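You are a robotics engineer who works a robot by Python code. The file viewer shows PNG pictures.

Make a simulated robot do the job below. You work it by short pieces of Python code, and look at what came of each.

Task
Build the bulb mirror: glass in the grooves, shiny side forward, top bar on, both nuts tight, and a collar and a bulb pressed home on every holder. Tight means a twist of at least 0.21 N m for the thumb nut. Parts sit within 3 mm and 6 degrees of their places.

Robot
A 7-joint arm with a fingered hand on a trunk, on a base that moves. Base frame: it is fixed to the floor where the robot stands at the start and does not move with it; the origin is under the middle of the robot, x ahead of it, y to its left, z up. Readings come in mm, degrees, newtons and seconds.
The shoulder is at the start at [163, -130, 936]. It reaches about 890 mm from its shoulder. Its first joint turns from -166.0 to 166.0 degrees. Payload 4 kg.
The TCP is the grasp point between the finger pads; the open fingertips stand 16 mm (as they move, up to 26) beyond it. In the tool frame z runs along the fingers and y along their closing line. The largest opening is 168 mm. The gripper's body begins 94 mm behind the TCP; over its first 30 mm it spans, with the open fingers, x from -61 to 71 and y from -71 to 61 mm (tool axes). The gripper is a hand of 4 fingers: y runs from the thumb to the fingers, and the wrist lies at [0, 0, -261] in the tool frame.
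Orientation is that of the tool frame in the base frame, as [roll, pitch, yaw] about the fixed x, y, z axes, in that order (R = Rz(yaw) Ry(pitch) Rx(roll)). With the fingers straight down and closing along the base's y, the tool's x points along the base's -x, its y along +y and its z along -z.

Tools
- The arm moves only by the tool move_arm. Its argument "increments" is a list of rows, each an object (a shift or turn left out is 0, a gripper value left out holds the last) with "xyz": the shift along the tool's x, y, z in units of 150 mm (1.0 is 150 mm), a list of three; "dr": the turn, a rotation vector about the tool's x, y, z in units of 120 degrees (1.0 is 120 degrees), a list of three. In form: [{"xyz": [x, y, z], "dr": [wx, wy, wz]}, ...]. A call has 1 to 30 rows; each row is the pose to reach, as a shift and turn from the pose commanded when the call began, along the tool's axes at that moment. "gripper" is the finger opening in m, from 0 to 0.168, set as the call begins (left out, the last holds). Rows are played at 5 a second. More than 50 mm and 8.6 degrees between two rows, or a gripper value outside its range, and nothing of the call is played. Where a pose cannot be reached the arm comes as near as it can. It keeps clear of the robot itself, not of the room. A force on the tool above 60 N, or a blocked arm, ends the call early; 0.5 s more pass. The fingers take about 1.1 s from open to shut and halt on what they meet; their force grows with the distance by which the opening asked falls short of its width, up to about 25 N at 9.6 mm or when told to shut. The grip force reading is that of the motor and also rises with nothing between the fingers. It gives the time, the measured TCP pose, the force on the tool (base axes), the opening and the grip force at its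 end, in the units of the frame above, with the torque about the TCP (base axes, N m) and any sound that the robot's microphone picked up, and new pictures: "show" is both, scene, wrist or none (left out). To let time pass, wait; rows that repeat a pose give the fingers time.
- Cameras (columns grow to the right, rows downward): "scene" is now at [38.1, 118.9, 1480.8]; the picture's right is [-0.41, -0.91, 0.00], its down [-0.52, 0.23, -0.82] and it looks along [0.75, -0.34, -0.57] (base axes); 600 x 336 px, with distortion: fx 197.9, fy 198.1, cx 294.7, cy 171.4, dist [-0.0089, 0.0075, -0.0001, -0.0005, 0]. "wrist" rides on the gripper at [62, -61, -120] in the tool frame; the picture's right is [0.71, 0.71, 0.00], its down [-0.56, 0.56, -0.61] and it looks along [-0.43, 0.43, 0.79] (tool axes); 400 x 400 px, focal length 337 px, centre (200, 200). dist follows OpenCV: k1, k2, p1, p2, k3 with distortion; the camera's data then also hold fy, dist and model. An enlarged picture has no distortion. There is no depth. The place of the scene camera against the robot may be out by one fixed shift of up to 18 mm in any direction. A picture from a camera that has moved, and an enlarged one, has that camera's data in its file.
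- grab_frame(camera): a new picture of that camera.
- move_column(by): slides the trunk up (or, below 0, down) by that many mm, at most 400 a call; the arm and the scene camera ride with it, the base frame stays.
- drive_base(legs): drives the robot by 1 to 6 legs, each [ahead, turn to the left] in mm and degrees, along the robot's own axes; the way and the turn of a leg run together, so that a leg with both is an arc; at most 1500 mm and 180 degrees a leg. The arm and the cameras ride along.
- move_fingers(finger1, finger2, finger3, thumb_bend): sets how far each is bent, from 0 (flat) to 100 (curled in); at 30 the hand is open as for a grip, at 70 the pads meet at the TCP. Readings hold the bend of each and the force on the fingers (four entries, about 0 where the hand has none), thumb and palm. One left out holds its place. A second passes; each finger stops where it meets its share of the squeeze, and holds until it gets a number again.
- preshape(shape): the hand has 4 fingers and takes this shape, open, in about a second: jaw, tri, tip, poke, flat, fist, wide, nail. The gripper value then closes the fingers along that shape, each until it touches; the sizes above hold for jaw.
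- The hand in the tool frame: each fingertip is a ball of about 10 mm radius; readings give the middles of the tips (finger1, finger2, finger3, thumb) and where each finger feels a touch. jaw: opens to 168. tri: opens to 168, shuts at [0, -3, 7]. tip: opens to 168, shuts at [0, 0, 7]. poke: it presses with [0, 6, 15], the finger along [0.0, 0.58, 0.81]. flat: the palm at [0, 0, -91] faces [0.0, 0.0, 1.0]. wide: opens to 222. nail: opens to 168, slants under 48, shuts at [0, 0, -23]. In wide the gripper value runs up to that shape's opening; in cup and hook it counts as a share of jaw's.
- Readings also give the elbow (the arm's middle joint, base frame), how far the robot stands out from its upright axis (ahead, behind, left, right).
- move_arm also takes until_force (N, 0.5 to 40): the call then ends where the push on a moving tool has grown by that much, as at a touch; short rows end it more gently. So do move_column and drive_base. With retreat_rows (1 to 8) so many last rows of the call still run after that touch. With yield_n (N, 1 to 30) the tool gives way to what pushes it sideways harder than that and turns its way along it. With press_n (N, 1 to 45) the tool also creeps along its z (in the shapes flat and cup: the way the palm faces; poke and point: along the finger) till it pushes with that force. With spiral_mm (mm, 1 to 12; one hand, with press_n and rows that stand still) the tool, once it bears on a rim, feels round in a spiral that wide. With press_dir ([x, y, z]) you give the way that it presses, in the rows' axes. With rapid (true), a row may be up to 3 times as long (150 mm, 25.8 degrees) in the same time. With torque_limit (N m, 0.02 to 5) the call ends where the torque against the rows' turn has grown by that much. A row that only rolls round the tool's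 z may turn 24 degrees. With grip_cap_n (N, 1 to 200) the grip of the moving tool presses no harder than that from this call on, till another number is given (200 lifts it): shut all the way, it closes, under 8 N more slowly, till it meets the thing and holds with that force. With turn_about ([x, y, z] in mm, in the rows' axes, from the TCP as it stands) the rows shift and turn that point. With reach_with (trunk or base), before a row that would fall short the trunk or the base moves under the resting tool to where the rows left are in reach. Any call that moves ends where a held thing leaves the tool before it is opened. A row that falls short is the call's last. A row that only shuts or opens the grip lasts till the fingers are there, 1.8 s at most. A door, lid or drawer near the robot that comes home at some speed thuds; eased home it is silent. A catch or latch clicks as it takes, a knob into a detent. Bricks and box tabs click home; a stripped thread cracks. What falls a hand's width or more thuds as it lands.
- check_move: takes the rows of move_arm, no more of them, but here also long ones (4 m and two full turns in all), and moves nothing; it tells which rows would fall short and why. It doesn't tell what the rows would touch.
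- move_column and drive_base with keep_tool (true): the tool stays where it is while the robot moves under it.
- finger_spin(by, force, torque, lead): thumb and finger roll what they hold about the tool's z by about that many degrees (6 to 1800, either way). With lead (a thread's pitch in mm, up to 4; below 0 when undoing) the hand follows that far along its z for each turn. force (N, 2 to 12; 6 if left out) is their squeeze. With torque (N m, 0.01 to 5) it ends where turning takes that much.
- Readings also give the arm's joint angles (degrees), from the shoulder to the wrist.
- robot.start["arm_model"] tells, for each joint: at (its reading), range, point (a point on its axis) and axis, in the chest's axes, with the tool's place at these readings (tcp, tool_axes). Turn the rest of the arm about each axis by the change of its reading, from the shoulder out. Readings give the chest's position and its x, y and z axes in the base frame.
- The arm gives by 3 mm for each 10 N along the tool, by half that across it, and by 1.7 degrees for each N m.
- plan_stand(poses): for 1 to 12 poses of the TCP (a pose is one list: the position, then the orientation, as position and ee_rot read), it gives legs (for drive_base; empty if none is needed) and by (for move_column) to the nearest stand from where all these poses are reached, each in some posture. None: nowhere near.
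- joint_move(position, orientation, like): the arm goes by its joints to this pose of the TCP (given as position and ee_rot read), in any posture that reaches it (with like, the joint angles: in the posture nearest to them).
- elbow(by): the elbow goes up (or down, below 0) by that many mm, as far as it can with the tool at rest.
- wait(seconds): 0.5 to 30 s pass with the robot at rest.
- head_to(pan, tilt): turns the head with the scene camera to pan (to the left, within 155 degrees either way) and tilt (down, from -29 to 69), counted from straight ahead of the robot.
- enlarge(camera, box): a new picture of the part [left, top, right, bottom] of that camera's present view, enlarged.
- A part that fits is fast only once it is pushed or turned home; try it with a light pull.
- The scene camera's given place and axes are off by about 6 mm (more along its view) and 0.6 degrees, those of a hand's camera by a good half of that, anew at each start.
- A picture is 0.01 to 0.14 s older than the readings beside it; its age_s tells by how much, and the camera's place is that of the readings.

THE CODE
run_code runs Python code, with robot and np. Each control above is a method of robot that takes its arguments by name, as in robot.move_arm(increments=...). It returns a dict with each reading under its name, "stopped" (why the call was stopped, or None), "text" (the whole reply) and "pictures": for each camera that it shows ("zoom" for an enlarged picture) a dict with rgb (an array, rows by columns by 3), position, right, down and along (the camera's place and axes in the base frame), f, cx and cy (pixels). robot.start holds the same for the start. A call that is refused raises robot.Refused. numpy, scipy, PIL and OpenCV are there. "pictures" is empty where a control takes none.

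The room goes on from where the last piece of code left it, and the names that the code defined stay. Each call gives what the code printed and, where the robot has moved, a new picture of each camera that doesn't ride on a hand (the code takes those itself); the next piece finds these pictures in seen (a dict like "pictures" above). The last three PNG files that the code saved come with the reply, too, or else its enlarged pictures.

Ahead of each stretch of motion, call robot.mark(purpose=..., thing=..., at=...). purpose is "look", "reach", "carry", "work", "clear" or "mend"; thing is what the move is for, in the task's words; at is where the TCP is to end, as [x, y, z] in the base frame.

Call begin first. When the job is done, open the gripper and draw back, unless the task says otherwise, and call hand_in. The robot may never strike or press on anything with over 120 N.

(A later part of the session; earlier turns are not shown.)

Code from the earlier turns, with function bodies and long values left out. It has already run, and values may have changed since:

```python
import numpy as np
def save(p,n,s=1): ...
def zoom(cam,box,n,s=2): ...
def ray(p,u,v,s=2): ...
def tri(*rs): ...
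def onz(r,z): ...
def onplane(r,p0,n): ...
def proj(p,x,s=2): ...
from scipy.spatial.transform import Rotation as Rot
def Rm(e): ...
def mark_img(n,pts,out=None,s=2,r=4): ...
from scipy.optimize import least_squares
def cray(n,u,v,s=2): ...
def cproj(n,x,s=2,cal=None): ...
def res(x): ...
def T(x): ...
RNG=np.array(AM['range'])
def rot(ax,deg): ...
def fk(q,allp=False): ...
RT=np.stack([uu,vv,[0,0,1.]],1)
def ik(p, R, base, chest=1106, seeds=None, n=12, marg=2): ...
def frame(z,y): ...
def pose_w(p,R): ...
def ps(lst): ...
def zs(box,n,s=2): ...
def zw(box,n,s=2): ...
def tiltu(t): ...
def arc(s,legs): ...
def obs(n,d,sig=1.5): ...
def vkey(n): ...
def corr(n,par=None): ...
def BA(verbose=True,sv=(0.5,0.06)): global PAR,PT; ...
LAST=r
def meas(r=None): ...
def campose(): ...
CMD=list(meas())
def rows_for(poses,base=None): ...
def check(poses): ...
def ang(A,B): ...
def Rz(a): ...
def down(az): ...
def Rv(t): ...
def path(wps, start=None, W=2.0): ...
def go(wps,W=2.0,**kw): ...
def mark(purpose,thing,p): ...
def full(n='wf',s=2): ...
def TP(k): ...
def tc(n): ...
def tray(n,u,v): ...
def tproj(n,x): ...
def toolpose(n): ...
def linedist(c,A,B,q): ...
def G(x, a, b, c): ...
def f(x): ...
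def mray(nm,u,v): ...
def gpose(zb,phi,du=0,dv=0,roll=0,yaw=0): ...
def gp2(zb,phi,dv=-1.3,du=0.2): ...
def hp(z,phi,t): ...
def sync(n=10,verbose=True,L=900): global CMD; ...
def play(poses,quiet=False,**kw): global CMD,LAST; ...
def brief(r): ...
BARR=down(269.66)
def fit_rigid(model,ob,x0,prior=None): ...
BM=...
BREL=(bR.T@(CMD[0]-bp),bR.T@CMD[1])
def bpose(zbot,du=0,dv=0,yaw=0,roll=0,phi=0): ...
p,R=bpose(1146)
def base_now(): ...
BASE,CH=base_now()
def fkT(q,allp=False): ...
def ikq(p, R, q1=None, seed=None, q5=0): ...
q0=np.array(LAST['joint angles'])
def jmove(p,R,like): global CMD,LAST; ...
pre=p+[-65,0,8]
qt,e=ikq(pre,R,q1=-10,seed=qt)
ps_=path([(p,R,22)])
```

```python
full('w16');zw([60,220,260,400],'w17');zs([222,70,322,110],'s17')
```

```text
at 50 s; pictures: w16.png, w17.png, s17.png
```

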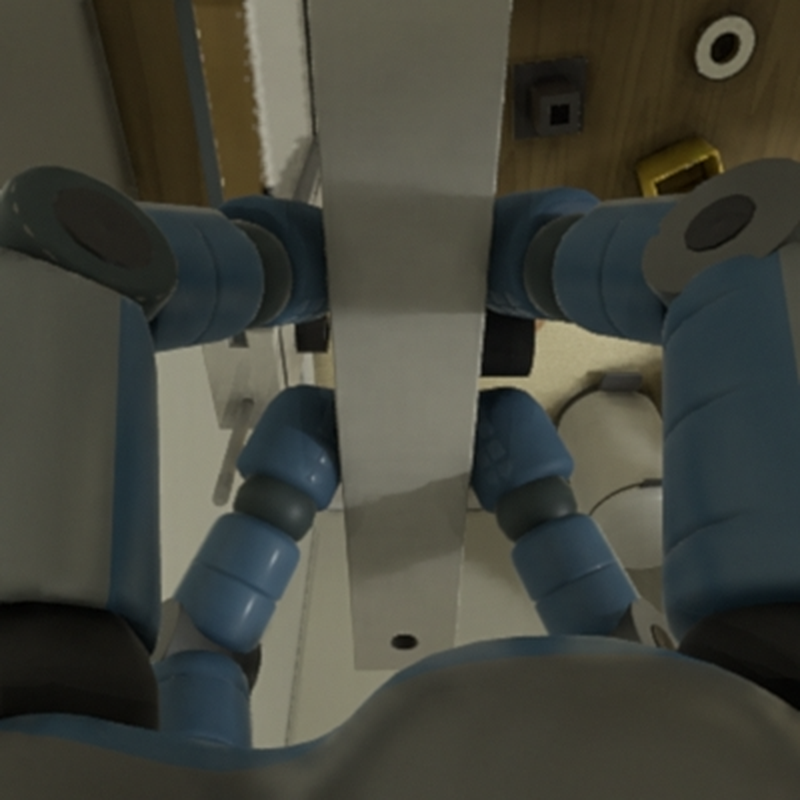

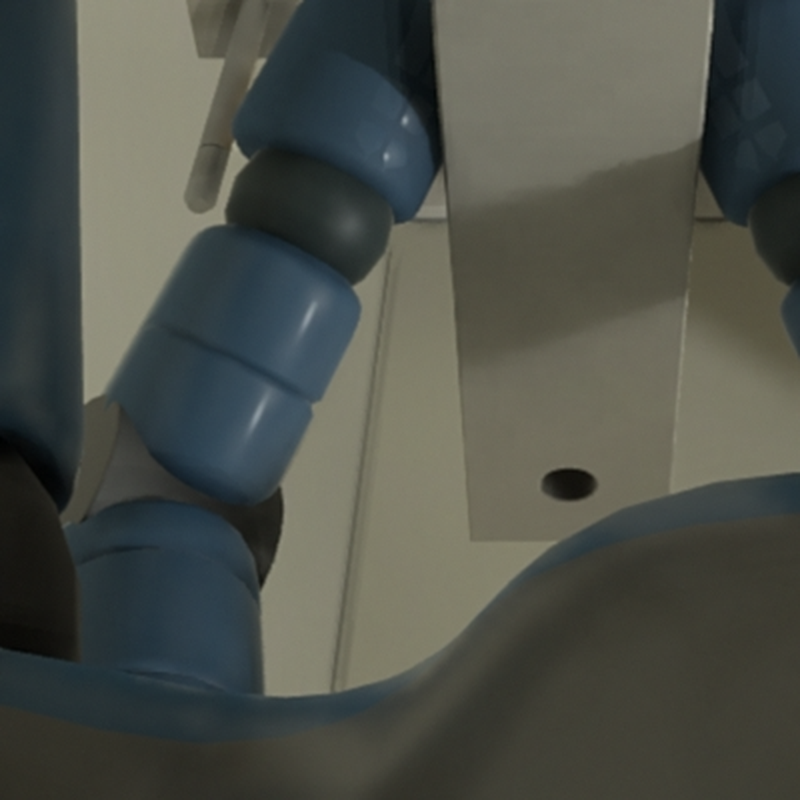

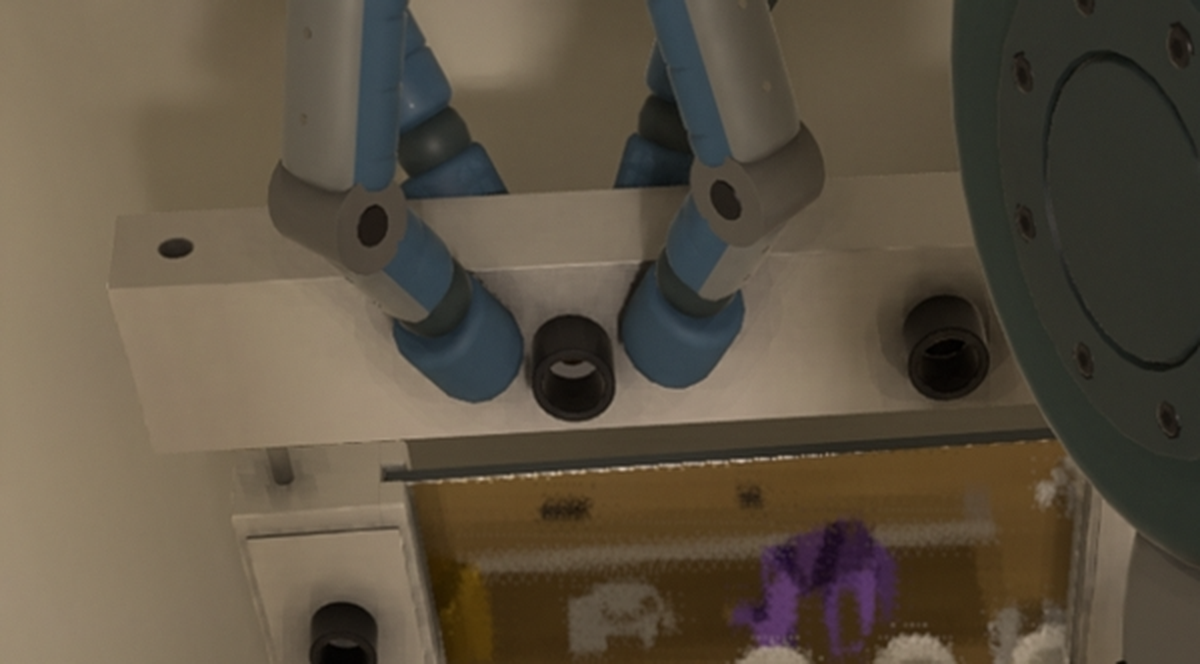

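```python
obs('w17',dict(studL=(201,196)),2);obs('w16',dict(colE=(725,47)),1.5)
SD=BA(sv=(0.7,0.08))
for k in ['studL','studR','pR_fr']: print(k,TP(k).round(1),SD[k].round(1))
def fit_rigid(model,ob,x0,prior=None,lines=[]):
    C={n:tc(n) for n in {o[1] for o in ob}|{l[2] for l in lines}}
    def f(x):
        R=Rot.from_rotvec(np.radians(x[3:6])).as_matrix();W=lambda k:x[:3]+R@np.array(model[k])
        r=[(proj(C[n],W(k))-q)/sg for k,n,q,sg in ob]+[[linedist(C[n],W(a),W(b),q)/sg] for a,b,n,q,sg in lines]
        if prior is not None: r.append((x-np.array(x0))/np.array(prior))
        return np.concatenate(r)
    s=least_squares(f,x0);print('fit',s.x.round(2),'res',s.fun.round(1),'sd',np.sqrt(np.diag(np.linalg.inv(s.jac.T@s.jac))).round(2));return s.x[:3],Rot.from_rotvec(np.radians(s.x[3:6])).as_matrix()
ob=[(k,'s17',q,2) for k,q in dict(hL=(176,247),tbl=(118,215),tfl=(108,289),bfl=(153,452)).items()]+[('hL','w17',(570,484),3),('tbl','w17',(471,541),3)]
ln=[('tfl','tfr','s17',(970,246),2),('bfl','bfr','s17',(1032,404),2),('tbl','tbr','s17',(958,172),2),('hL','hR','w17',(574,5),4),('hL','hR','w16',(411,5),3)]
Rb=CMD[1]@BREL[1].T;c=CMD[0]-Rb@BREL[0];print('expected',c.round(1),np.degrees(Rot.from_matrix(Rb).as_rotvec()).round(2))
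bp,bR=fit_rigid(BM,ob,list(c)+[0,0,0],[3,3,2,1,2,1],ln)
```

```text
glob [ -2.02   2.81   2.43  -0.54  -0.14  -0.13  -1.     0.81  -0.01  -0.31   0.06   0.15  -0.64   7.5  -10.41] 
sd [2.86 2.45 3.24 0.12 0.13 0.11 1.08 1.62 2.21 0.09 0.12 0.12 2.55 3.31 3.95] {0: array([ 0.43057626, -0.20563454,  0.06279594])} rms 0.41
worst [(('bar_tfr', 'f'), 4.0), (('colA', 'q'), 1.9), (('colE', 's1'), 1.6), (('bar_tfr', 'b'), 1.6), (('tray_tfr', 'b'), 1.3), (('hR3', 's3'), 1.2)]
studL [ 858.   445.4 1137.2] [1.5 1.7 2.7]
studR [ 858.1  175.4 1137.1] [1.7 1.5 2.7]
pR_fr [ 843.2  160.7 1080.8] [1.6 1.5 2.7]
expected [ 792.7  310.3 1197.4] [0.01 0.01 0.04]
fit [ 792.12  309.41 1193.96    0.73    1.17   -0.06] res [ 0.   1.1  0.   1.   0.1 -0.1 -0.6 -2.9  0.1  0.1  0.3 -0.7  0.1  2.9 -2.3 -0.3 -0.3 -0.2 -0.3 -1.7  0.7  0.6 -0.1] sd [0.31 0.25 0.3  0.14 0.73 0.17]
at 50 s; pictures: none, as the robot has not moved
```

```python
for H in (42,43,44,45):
    BM['bfl']=(-14.8,149.6,-H);BM['bfr']=(-14.8,-149.6,-H);print(H,end=' ')
    bp,bR=fit_rigid(BM,ob,list(c)+[0,0,0],[3,3,3,1,1,1],ln)
print(TP('bar_bfr'),TP('base_r'),TP('tray_bfr'))
```

```text
42 fit [ 792.15  309.43 1193.94    0.73    0.78   -0.05] res [ 0.   1.1 -0.1  0.8  0.1  0.1 -0.4 -2.7  0.   0.1  0.2 -0.5 -0.1  2.7 -2.1 -0.2 -0.3 -0.2 -0.3 -1.1  0.7  0.8 -0.1] sd [0.31 0.25 0.3  0.15 0.62 0.17]
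43 fit [ 792.19  309.43 1194.13    0.69    0.43   -0.07] res [-0.1  0.9 -0.2  0.4  0.1  0.1  0.1 -1.4 -0.1  0.3  0.  -0.2  0.2  1.5 -1.5 -0.1 -0.2 -0.2 -0.3 -1.1  0.7  0.4 -0.1] sd [0.31 0.25 0.3  0.15 0.61 0.17]
44 fit [ 792.22  309.44 1194.3     0.65    0.02   -0.08] res [-0.1  0.6 -0.3 -0.1  0.1  0.   0.7 -0.1 -0.3  0.5 -0.1  0.2  0.5  0.4 -0.8 -0.  -0.1 -0.2 -0.3 -1.   0.7  0.  -0.1] sd [0.31 0.25 0.3  0.15 0.61 0.17]
45 fit [ 792.26  309.46 1194.47    0.61   -0.44   -0.09] res [-0.2  0.4 -0.4 -0.5  0.1  0.1  1.3  1.2 -0.4  0.7 -0.3  0.6  0.6 -0.6 -0.2  0.1 -0.1 -0.2 -0.3 -1.   0.6 -0.4 -0.1] sd [0.31 0.25 0.3  0.15 0.6  0.17]
[493.62679661 182.35820288 782.11289769] [817.53682985 145.69643231 783.1278892 ] [641.54627954  87.78474707 782.12493788]
at 50 s; pictures: none, as the robot has not moved
```

```python
BM['bfl']=(-14.8,149.6,-44);BM['bfr']=(-14.8,-149.6,-44)
bp,bR=fit_rigid(BM,ob,list(c)+[0,0,0],[3,3,3,1,1,1],ln)
BREL=(bR.T@(CMD[0]-bp),bR.T@CMD[1])
sc=(TP('studL')+TP('studR'))/2;syaw=-np.degrees(np.arctan2(*(TP('studL')-TP('studR'))[:2]))
def bpose(zbot,du=0,dv=0,yaw=0,roll=0,phi=0):
    R=Rz(syaw+yaw)@rot([1,0,0],roll)@Rv(phi);return np.array([sc[0]+du,sc[1]+dv,zbot+44])+R@BREL[0],R@BREL[1]
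ps_=path([(*bpose(1148,du=-15),22),(*bpose(1144),10)]);print(check(ps_).split('\n')[0])
r=play(ps_)
zs([222,62,322,108],'s18');zw([140,260,260,380],'w18');full('w19')
```

```text
fit [ 792.22  309.44 1194.3     0.65    0.02   -0.08] res [-0.1  0.6 -0.3 -0.1  0.1  0.   0.7 -0.1 -0.3  0.5 -0.1  0.2  0.5  0.4 -0.8 -0.  -0.1 -0.2 -0.3 -1.   0.7  0.  -0.1] sd [0.31 0.25 0.3  0.15 0.61 0.17]
every row is in reach
t=51.5 cmd=[ 858.4  355.5 1181.1] dp=[-1.2  0.4  0. ] dR=[ 0.1 -0.2 -0. ] F=[-0.4  0.6 -1.6] M=[ 0.06  0.03 -0.03] w=43.5 ff=[26.8, 26.4, 25.1, 0.1, 27.9, 0.0] q=[ -13  -10   31   39   -4  110 -110] | touch: [[26.7, -3.5, 6.1], [-4.1, 26.0, 6.1], [-25.0, 4.3, 5.5], [4.5, -23.1, 6.3]]
at 52 s; pictures: scene, s18.png, w18.png, w19.png
```

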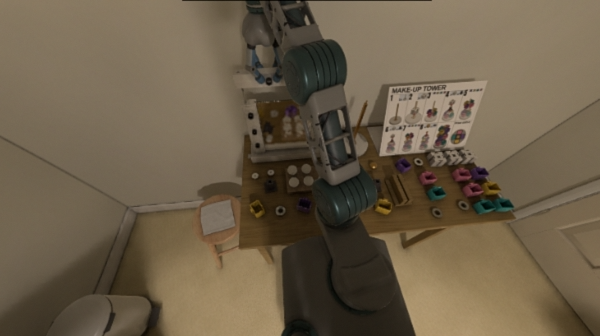

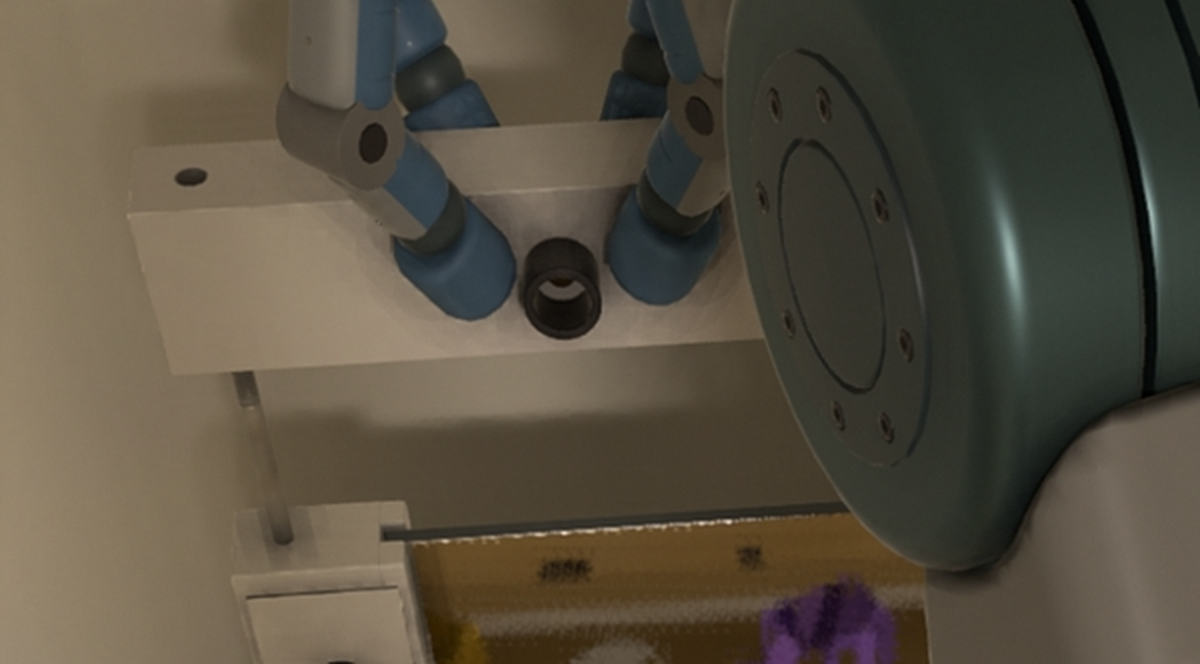

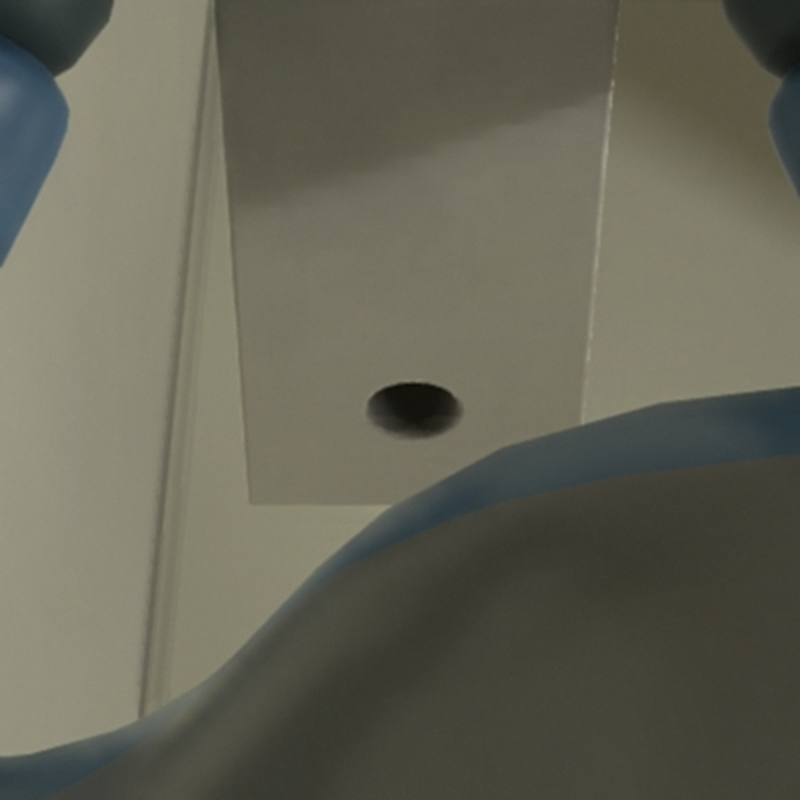

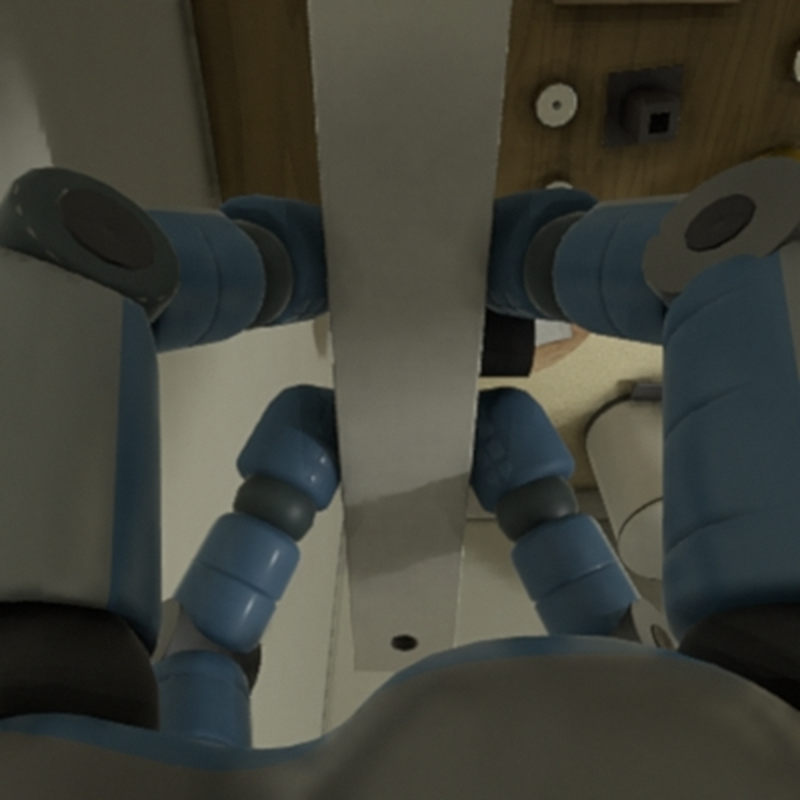

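```python
ob=[(k,'s18',q,2) for k,q in dict(hL=(191,177),tbl=(136,148),tfl=(128,213),bfl=(171,375)).items()]+[('hL','w18',(415,410),6),('tbl','w18',(250,504),6)]
ln=[('tfl','tfr','s18',(622,186),2),('bfl','bfr','s18',(763,339),2),('tbl','tbr','s18',(654,118),2),('hL','hR','w18',(416,5),6),('hL','hR','w19',(410,5),3)]
bp,bR=fit_rigid(BM,ob,[sc[0],sc[1],1188,0,0,syaw],[2,2,2,.5,.7,.5],ln)
for s_,k in((1,'studL'),(-1,'studR')): print((bp+bR@[0,135*s_,-44]-TP(k)).round(2))
print('stud base in s18',onz(tray('s18',283,537),TP('pR_fr')[2]),tproj('s18',TP('plL_l')),tproj('s18',TP('plL_r')))
```

```text
fit [ 856.91  310.57 1190.06   -0.02    0.33   -0.01] res [ 0.5  0.9  0.7  1.1  0.7  1.1  1.2  0.3 -1.   3.  -0.8  2.3  0.   0.3 -1.2  0.4  0.  -0.6  0.1  1.  -0.   0.5 -0. ] sd [0.32 0.27 0.37 0.18 0.53 0.17]
[-1.35  0.21  8.86]
[-1.43  0.17  8.98]
stud base in s18 [ 860.   445.6 1080.8] [246.30745619 600.02897624] [398.52789711 589.31519919]
at 52 s; pictures: none, as the robot has not moved
```

```python
p=CMD[0]+[1.3,-0.2,0];R=CMD[1]
ps_=[(p-[0,0,d],R) for d in (2,5,8,11,15,20,25)]
r=play(ps_,until_force=4)
zs([222,62,322,108],'s18')
```

```text
t=52.8 cmd=[ 859.6  355.2 1177.5] dp=[ 0.8 -0.4 -0.2] dR=[ 0.1 -0.2  0.1] F=[ 0.3  0.6 -2.5] M=[ 0.13 -0.05 -0.01] w=43.7 ff=[27.3, 27.3, 26.2, 0.0, 28.3, 0.0] q=[ -12  -10   31   40   -4  109 -110] | touch: [[26.3, -4.1, 5.7], [-3.2, 25.4, 6.2], [-25.3, 3.6, 4.4], [3.8, -24.8, 6.6]] ; stopped in row 4: the force on the tool changed by as much as was asked; the commanded pose now lies on the row's line, as far along as the tool got
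at 53 s; pictures: scene, s18.png
```

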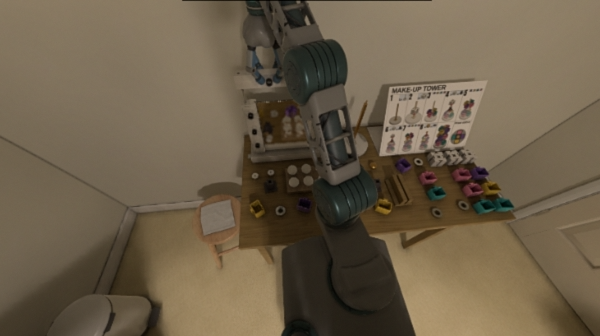

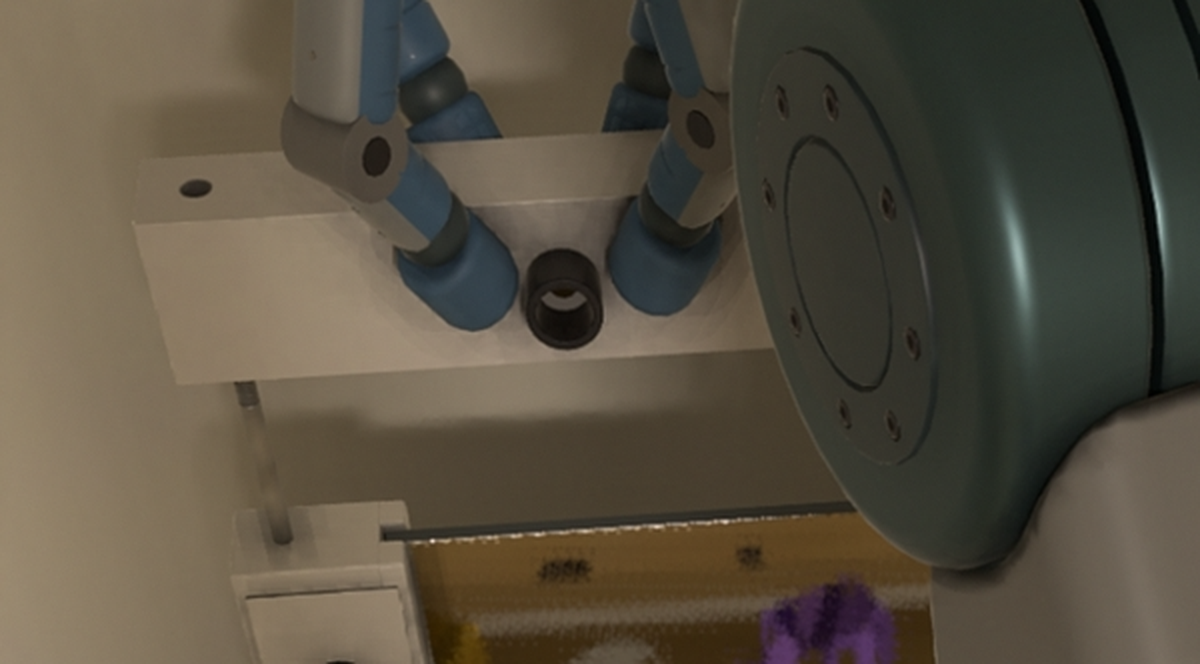

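```python
p=CMD[0].copy()
r=play([(p-[0,0,2.5],R)]*4)
print(RT.T@np.array(r['mean force']))
zs([222,62,322,108],'s18')
```

```text
t=54.1 cmd=[ 859.6  355.2 1175. ] dp=[-0.5  0.   1.2] dR=[ 0.3 -0.1 -0. ] F=[-1.   0.1 -2.3] M=[ 0.09  0.02 -0.02] w=43.7 ff=[27.2, 26.9, 25.9, 0.0, 27.9, 0.0] q=[ -12  -10   31   42   -5  108 -110] | mean force: [-0.22, 0.15, -1.92] ; touch: [[25.7, -3.7, 5.0], [-4.3, 26.4, 5.8], [-24.9, 4.6, 5.2], [5.2, -24.1, 5.4]]
[-0.25871291  0.06298913 -1.92      ]
at 54 s; pictures: scene, s18.png
```

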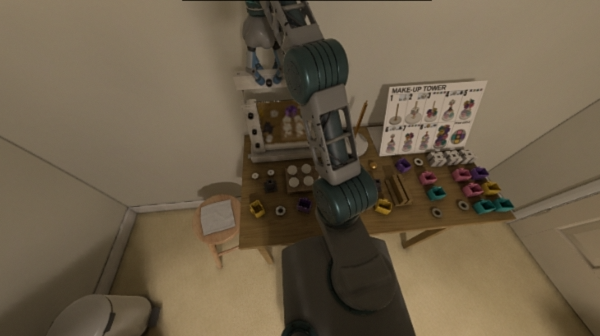

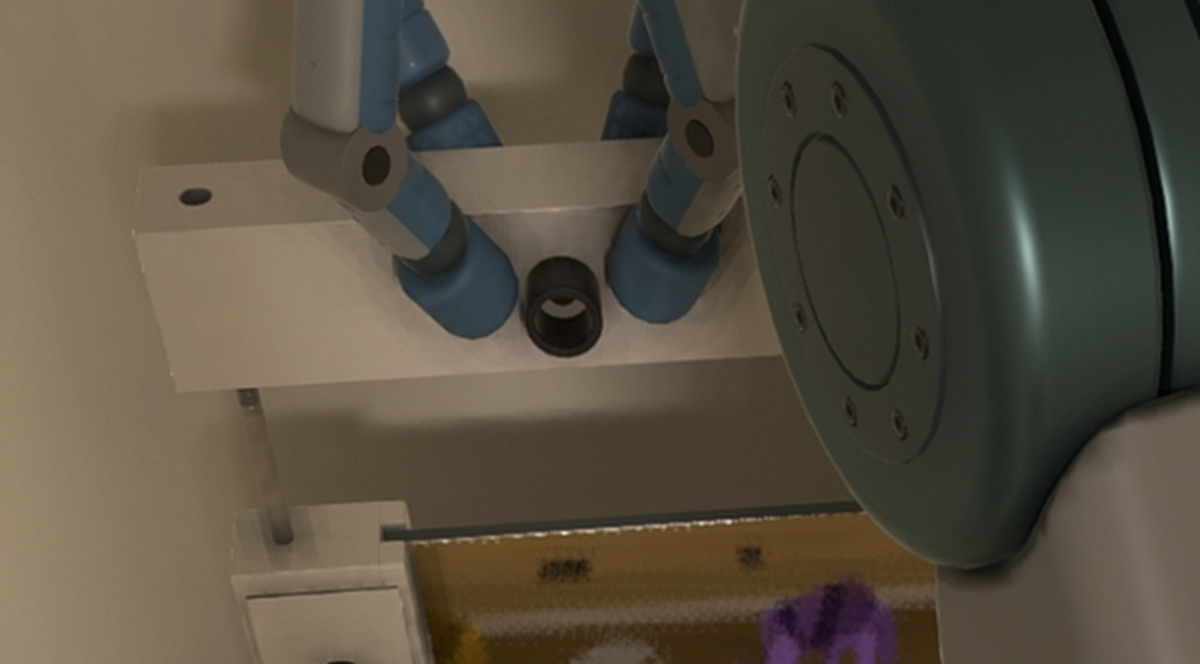

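```python
p=CMD[0].copy()
r=play([(p-[0,0,1.5],R)]+[(p-[0,0,3],R)]*4)
print(RT.T@np.array(r['mean force']))
zs([222,62,322,108],'s18')
```

```text
t=55.6 cmd=[ 859.6  355.2 1172. ] dp=[-1.  -0.2  0.7] dR=[ 0.1 -0.1  0.1] F=[-3.3 -0.2 -1.7] M=[ 0.11  0.15 -0.02] w=43.6 ff=[28.1, 27.8, 25.5, 0.0, 27.3, 0.1] q=[ -12  -10   31   42   -5  107 -110] | mean force: [-0.93, 0.7, -2.43] ; touch: [[25.8, -3.8, 5.8], [-3.8, 25.9, 5.9], [-24.3, 3.5, 5.6], [3.4, -24.2, 6.3]]
[-1.11684308  0.32796577 -2.43      ]
at 56 s; pictures: scene, s18.png
```

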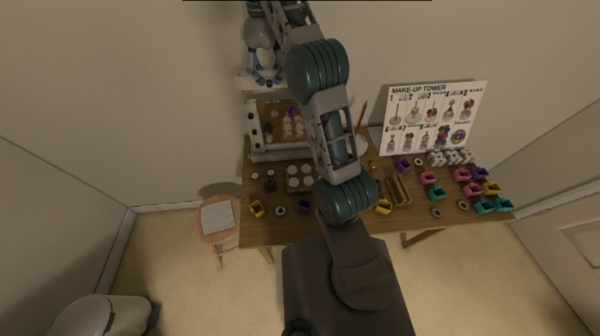

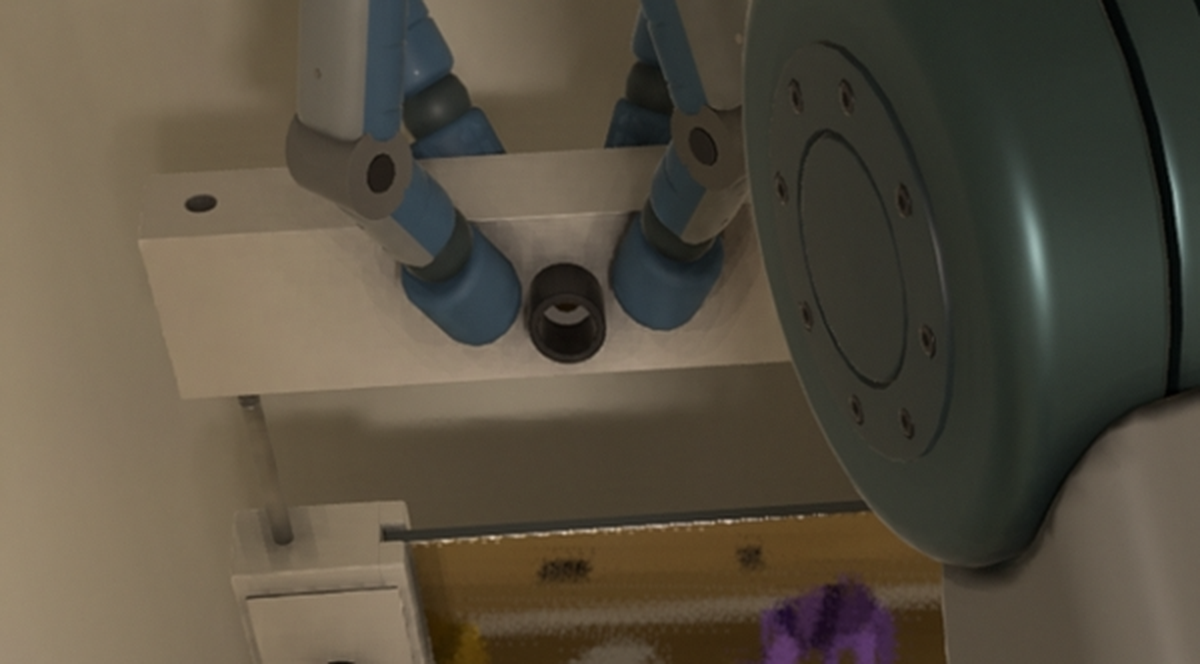

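```python
p=CMD[0]+[-0.8,0.2,0]
r=play([(p-[0,0,d],R) for d in (2,5,9,14,19,24,29,34,39,44,48,52,55,58,61,64)],until_force=8)
zs([222,62,345,125],'s18');full('w19')
```

```text
t=57.2 cmd=[ 858.7  355.3 1163.9] dp=[ 0.2  0.1 -0.2] dR=[ 0.1 -0.2  0.1] F=[-1.   0.2 -2.4] M=[ 0.09  0.04 -0.02] w=43.6 ff=[29.6, 28.3, 27.4, 0.0, 29.5, 0.0] q=[ -11  -12   29   47   -6  104 -108] | touch: [[26.5, -4.1, 5.9], [-3.5, 25.5, 6.5], [-25.5, 3.4, 4.7], [4.3, -24.7, 6.0]] ; stopped in row 5: the force on the tool changed by as much as was asked; the commanded pose now lies on the row's line, as far along as the tool got
at 57 s; pictures: scene, s18.png, w19.png
```

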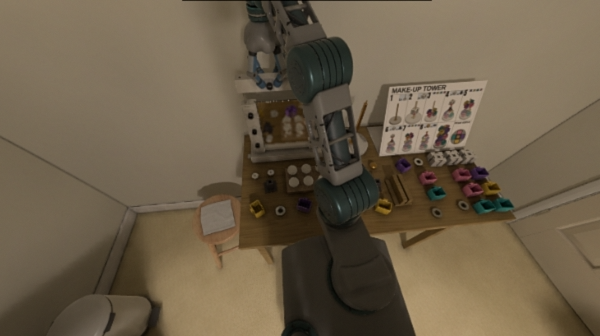

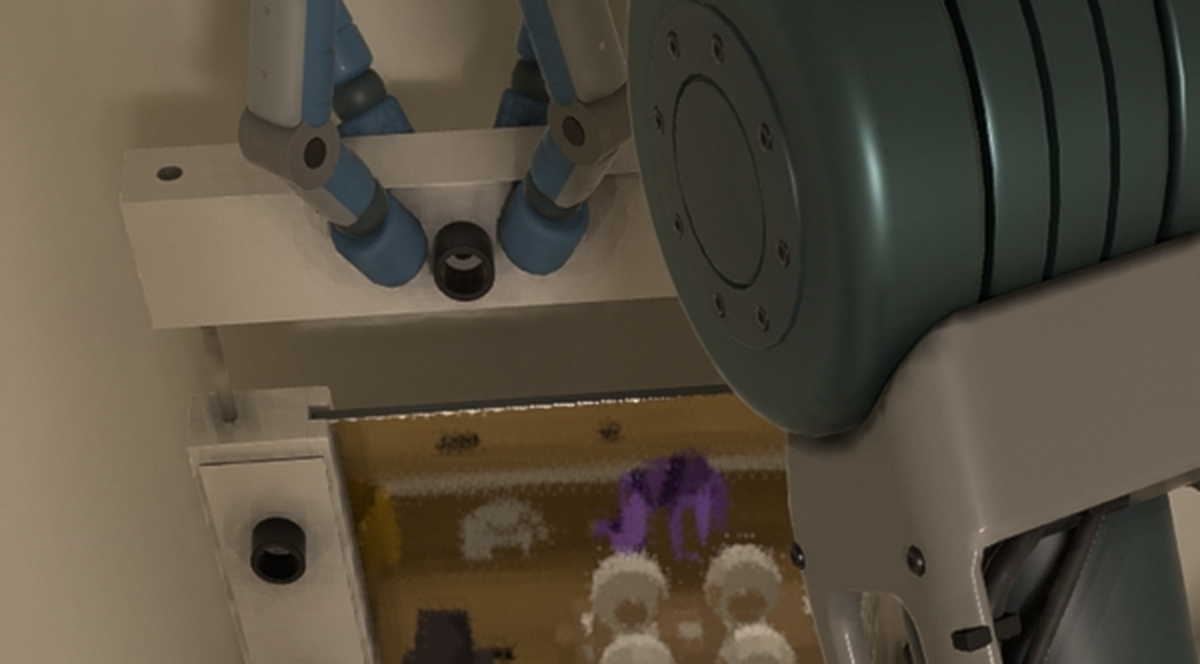

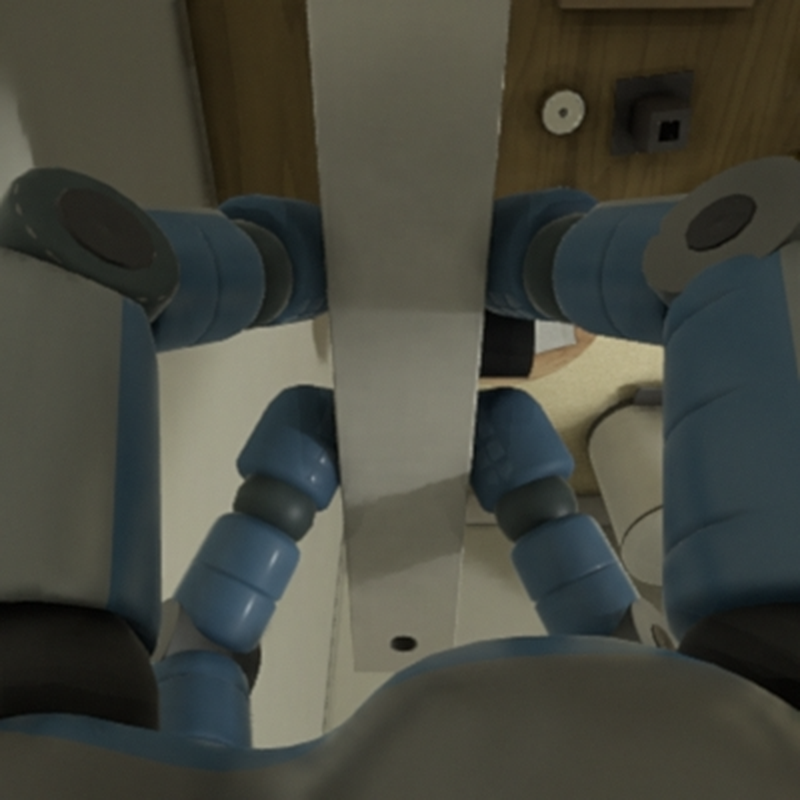

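```python
p=CMD[0].copy()
r=play([(p-[0,0,d],R) for d in (2,4,6,8,10,10,10,10)])
print(RT.T@np.array(r['mean force']))
zs([222,62,345,125],'s18')
```

```text
t=59.3 cmd=[ 858.7  355.3 1153.9] dp=[0.4 0.4 0.8] dR=[ 0.2 -0.1  0.2] F=[-0.8 -0.4 -2.6] M=[ 0.07  0.01 -0.01] w=43.7 ff=[29.8, 28.4, 27.8, 0.0, 29.9, 0.0] q=[ -10  -12   28   50   -7  102 -107] | mean force: [-0.89, 0.07, -2.0] ; touch: [[25.8, -4.1, 5.3], [-4.6, 25.8, 5.3], [-24.6, 4.3, 4.5], [3.2, -25.7, 6.6]]
[-0.85770789 -0.24766342 -2.        ]
at 59 s; pictures: scene, s18.png
```

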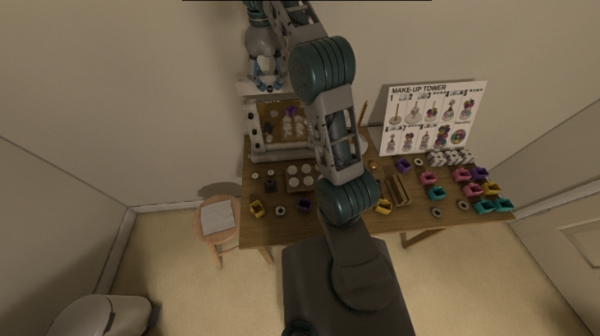

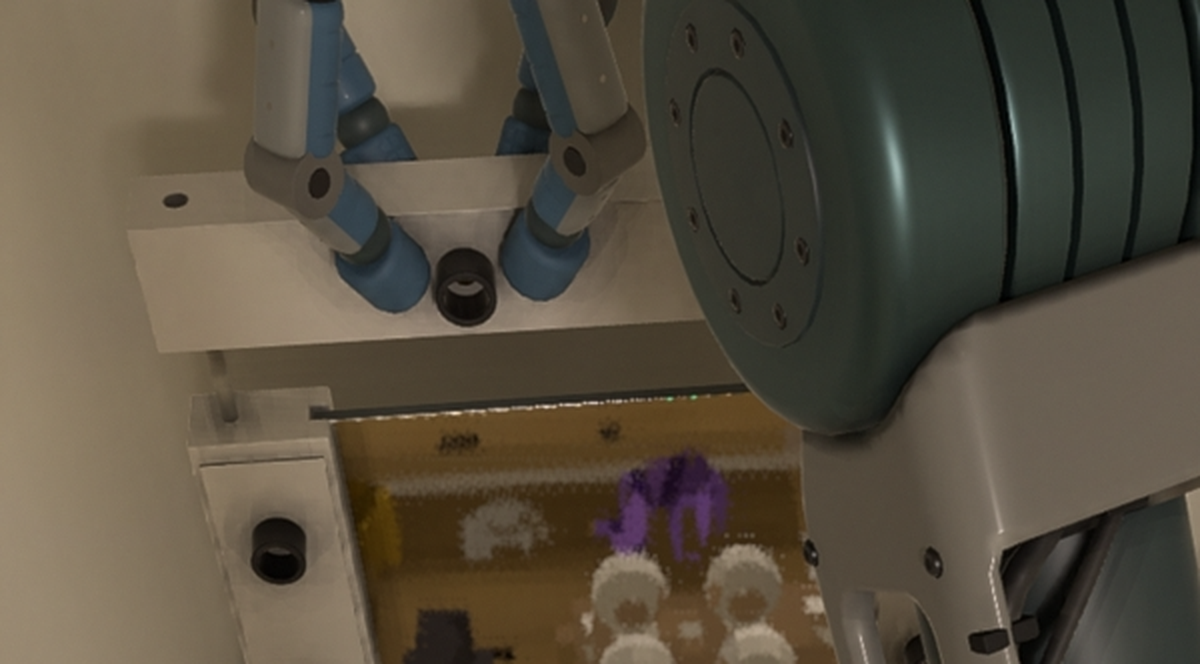

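```python
p=CMD[0]+[-0.3,0,0]
r=play([(p-[0,0,d],R) for d in (3,8,14,20,26,31,34.5,37,38.5,39.5,39.5,39.5)])
print(RT.T@np.array(r['mean force']))
zs([222,70,345,125],'s18');full('w19')
```

```text
t=62.2 cmd=[ 858.4  355.3 1114.4] dp=[ 0.7 -0.9  2.7] dR=[-0.1 -0.1  0.1] F=[-0.6 -1.1  4. ] M=[0.04 0.06 0.01] w=43.7 ff=[30.1, 29.0, 28.5, 0.0, 31.1, 0.0] q=[ -7 -15  27  60 -23  94 -92] | mean force: [0.41, -0.38, 3.36] ; touch: [[26.2, -4.3, 5.6], [-4.6, 25.8, 6.0], [-24.9, 3.6, 5.0], [3.8, -25.1, 6.3]]
[ 0.5174962  -0.21141827  3.36      ]
at 62 s; pictures: scene, s18.png, w19.png
```

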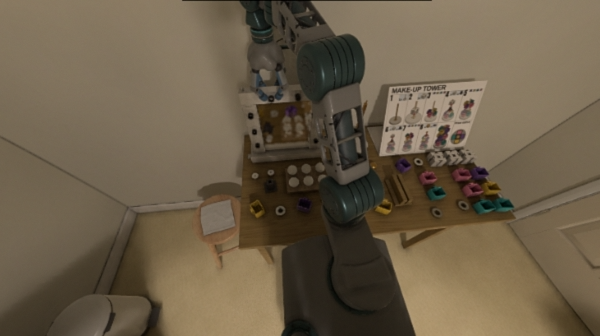

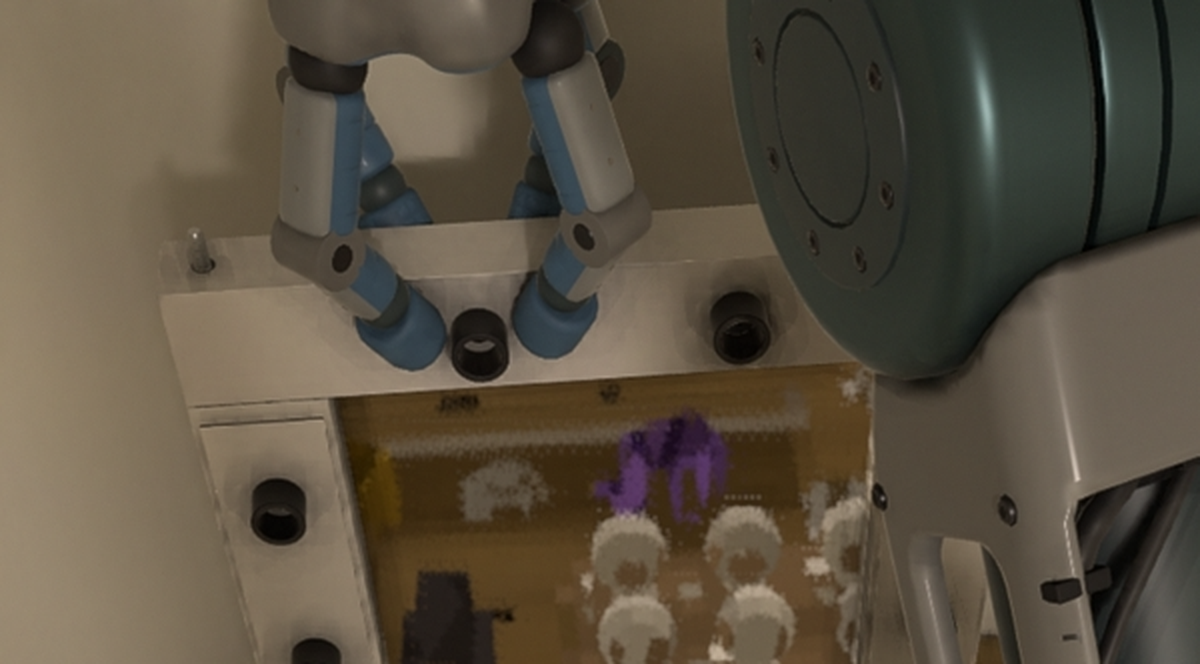

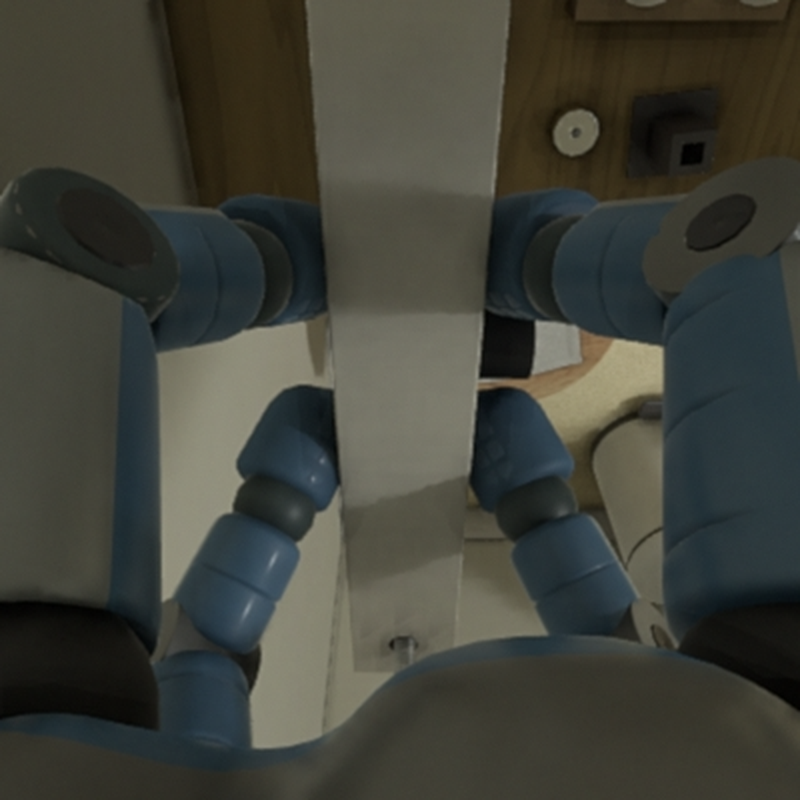

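```python
pT,RTl=toolpose('w16')
def f(x):
    r,z,w=x
    return np.r_[tproj('w16',pT+RTl@[r,-w,z])-[722,221],tproj('w16',pT+RTl@[w,-r,z])-[103,225],(tproj('s17',pT+RTl@[r,w,z])-[726,200]),(tproj('s17',pT+RTl@[w,r,z])-[373,225])]
s=least_squares(f,[57,-35,12]);print('knuckle',s.x.round(1),s.fun.round(0))
pT,RTl=toolpose('w10')
def f(x):
    r,z,w=x
    return np.r_[tproj('w10',pT+RTl@[r,-w,z])-[626,277],tproj('w10',pT+RTl@[w,-r,z])-[203,286],(tproj('s10',pT+RTl@[r,w,z])-[731,516]),(tproj('s10',pT+RTl@[w,r,z])-[478,531])]
s=least_squares(f,[57,-35,12]);print('knuckle shut',s.x.round(1),s.fun.round(0))
def f(x):
    r,z=x
    return np.r_[(tproj('s10',pT+RTl@[r,0,z])-[752,222]),(tproj('s10',pT+RTl@[0,r,z])-[429,236])]
s=least_squares(f,[47,-95]);print('base',s.x.round(1),s.fun.round(0))
ZT=782.0
def tt(*o): return tri(*[tray(*a) for a in o])
print('blockA',tt(('s1',263,217),('w2',708,567),('b',412,185)),[onz(tray('s1',*q),ZT+2) for q in [(216,228),(313,209),(329,294),(231,313)]])
print('blockC',TP('blk'),'gball',TP('gball'))
print('purple rim',tt(('s1',591,449),('w1',513,505)),tt(('s1',491,416),('w1',611,572)),tt(('s1',591,449),('w1',592,478)))
print('nuts',TP('nut1'),TP('nut2'),[onz(tray('s1',*q),TP('nut1')[2]) for q in [(115,170),(170,168)]])
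print('bulb',[onplane(tray('s1',*q),TP('bulbF3'),tray('s1',585,210)[1]) for q in [(545,210),(626,210)]],TP('bulbF3'),TP('tray_tfr'))
```

```text
knuckle [ 63.9 -44.3  11.8] [ -9.   2. -12.  -0.  -7.   2.  -2.   2.]
knuckle shut [ 51.1 -42.7  12.4] [ -9.   5. -13.  -3.  -6.   2.   1.   1.]
base [ 45.7 -96.1] [-3. -1. -3.  1.]
blockA (array([683.8, 395.9, 823.3]), array([0.8, 0.3, 0.6])) [array([704.3, 423.7, 784. ]), array([710.5, 373. , 784. ]), array([659.6, 367.5, 784. ]), array([654. , 417.1, 784. ])]
blockC [638.55447634 -44.5909744  825.08636835] gball [737.6118913  -69.52162712 792.19413565]
purple rim (array([574.5, 251.4, 783.3]), array([11.1, 11.1])) (array([570.4, 295. , 817. ]), array([0.3, 0.3])) (array([550.7, 251.9, 817.1]), array([0.9, 0.9]))
nuts [738.95253465 460.62314666 793.437223  ] [749.09269543 391.78037825 793.44866944] [array([739.4, 474.6, 793.4]), array([737.7, 445.9, 793.4])]
bulb [array([674.1, 256.9, 823.4]), array([668.6, 217.5, 825.7])] [671.0716072  237.39256226 824.3764831 ] [640.70135126  87.5849687  799.86306622]
at 62 s; pictures: none, as the robot has not moved
```

```python
zs([385,135,505,225],'s20');zs([415,165,490,222],'s21')
```

```text
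at 62 s; pictures: s20.png, s21.png
```

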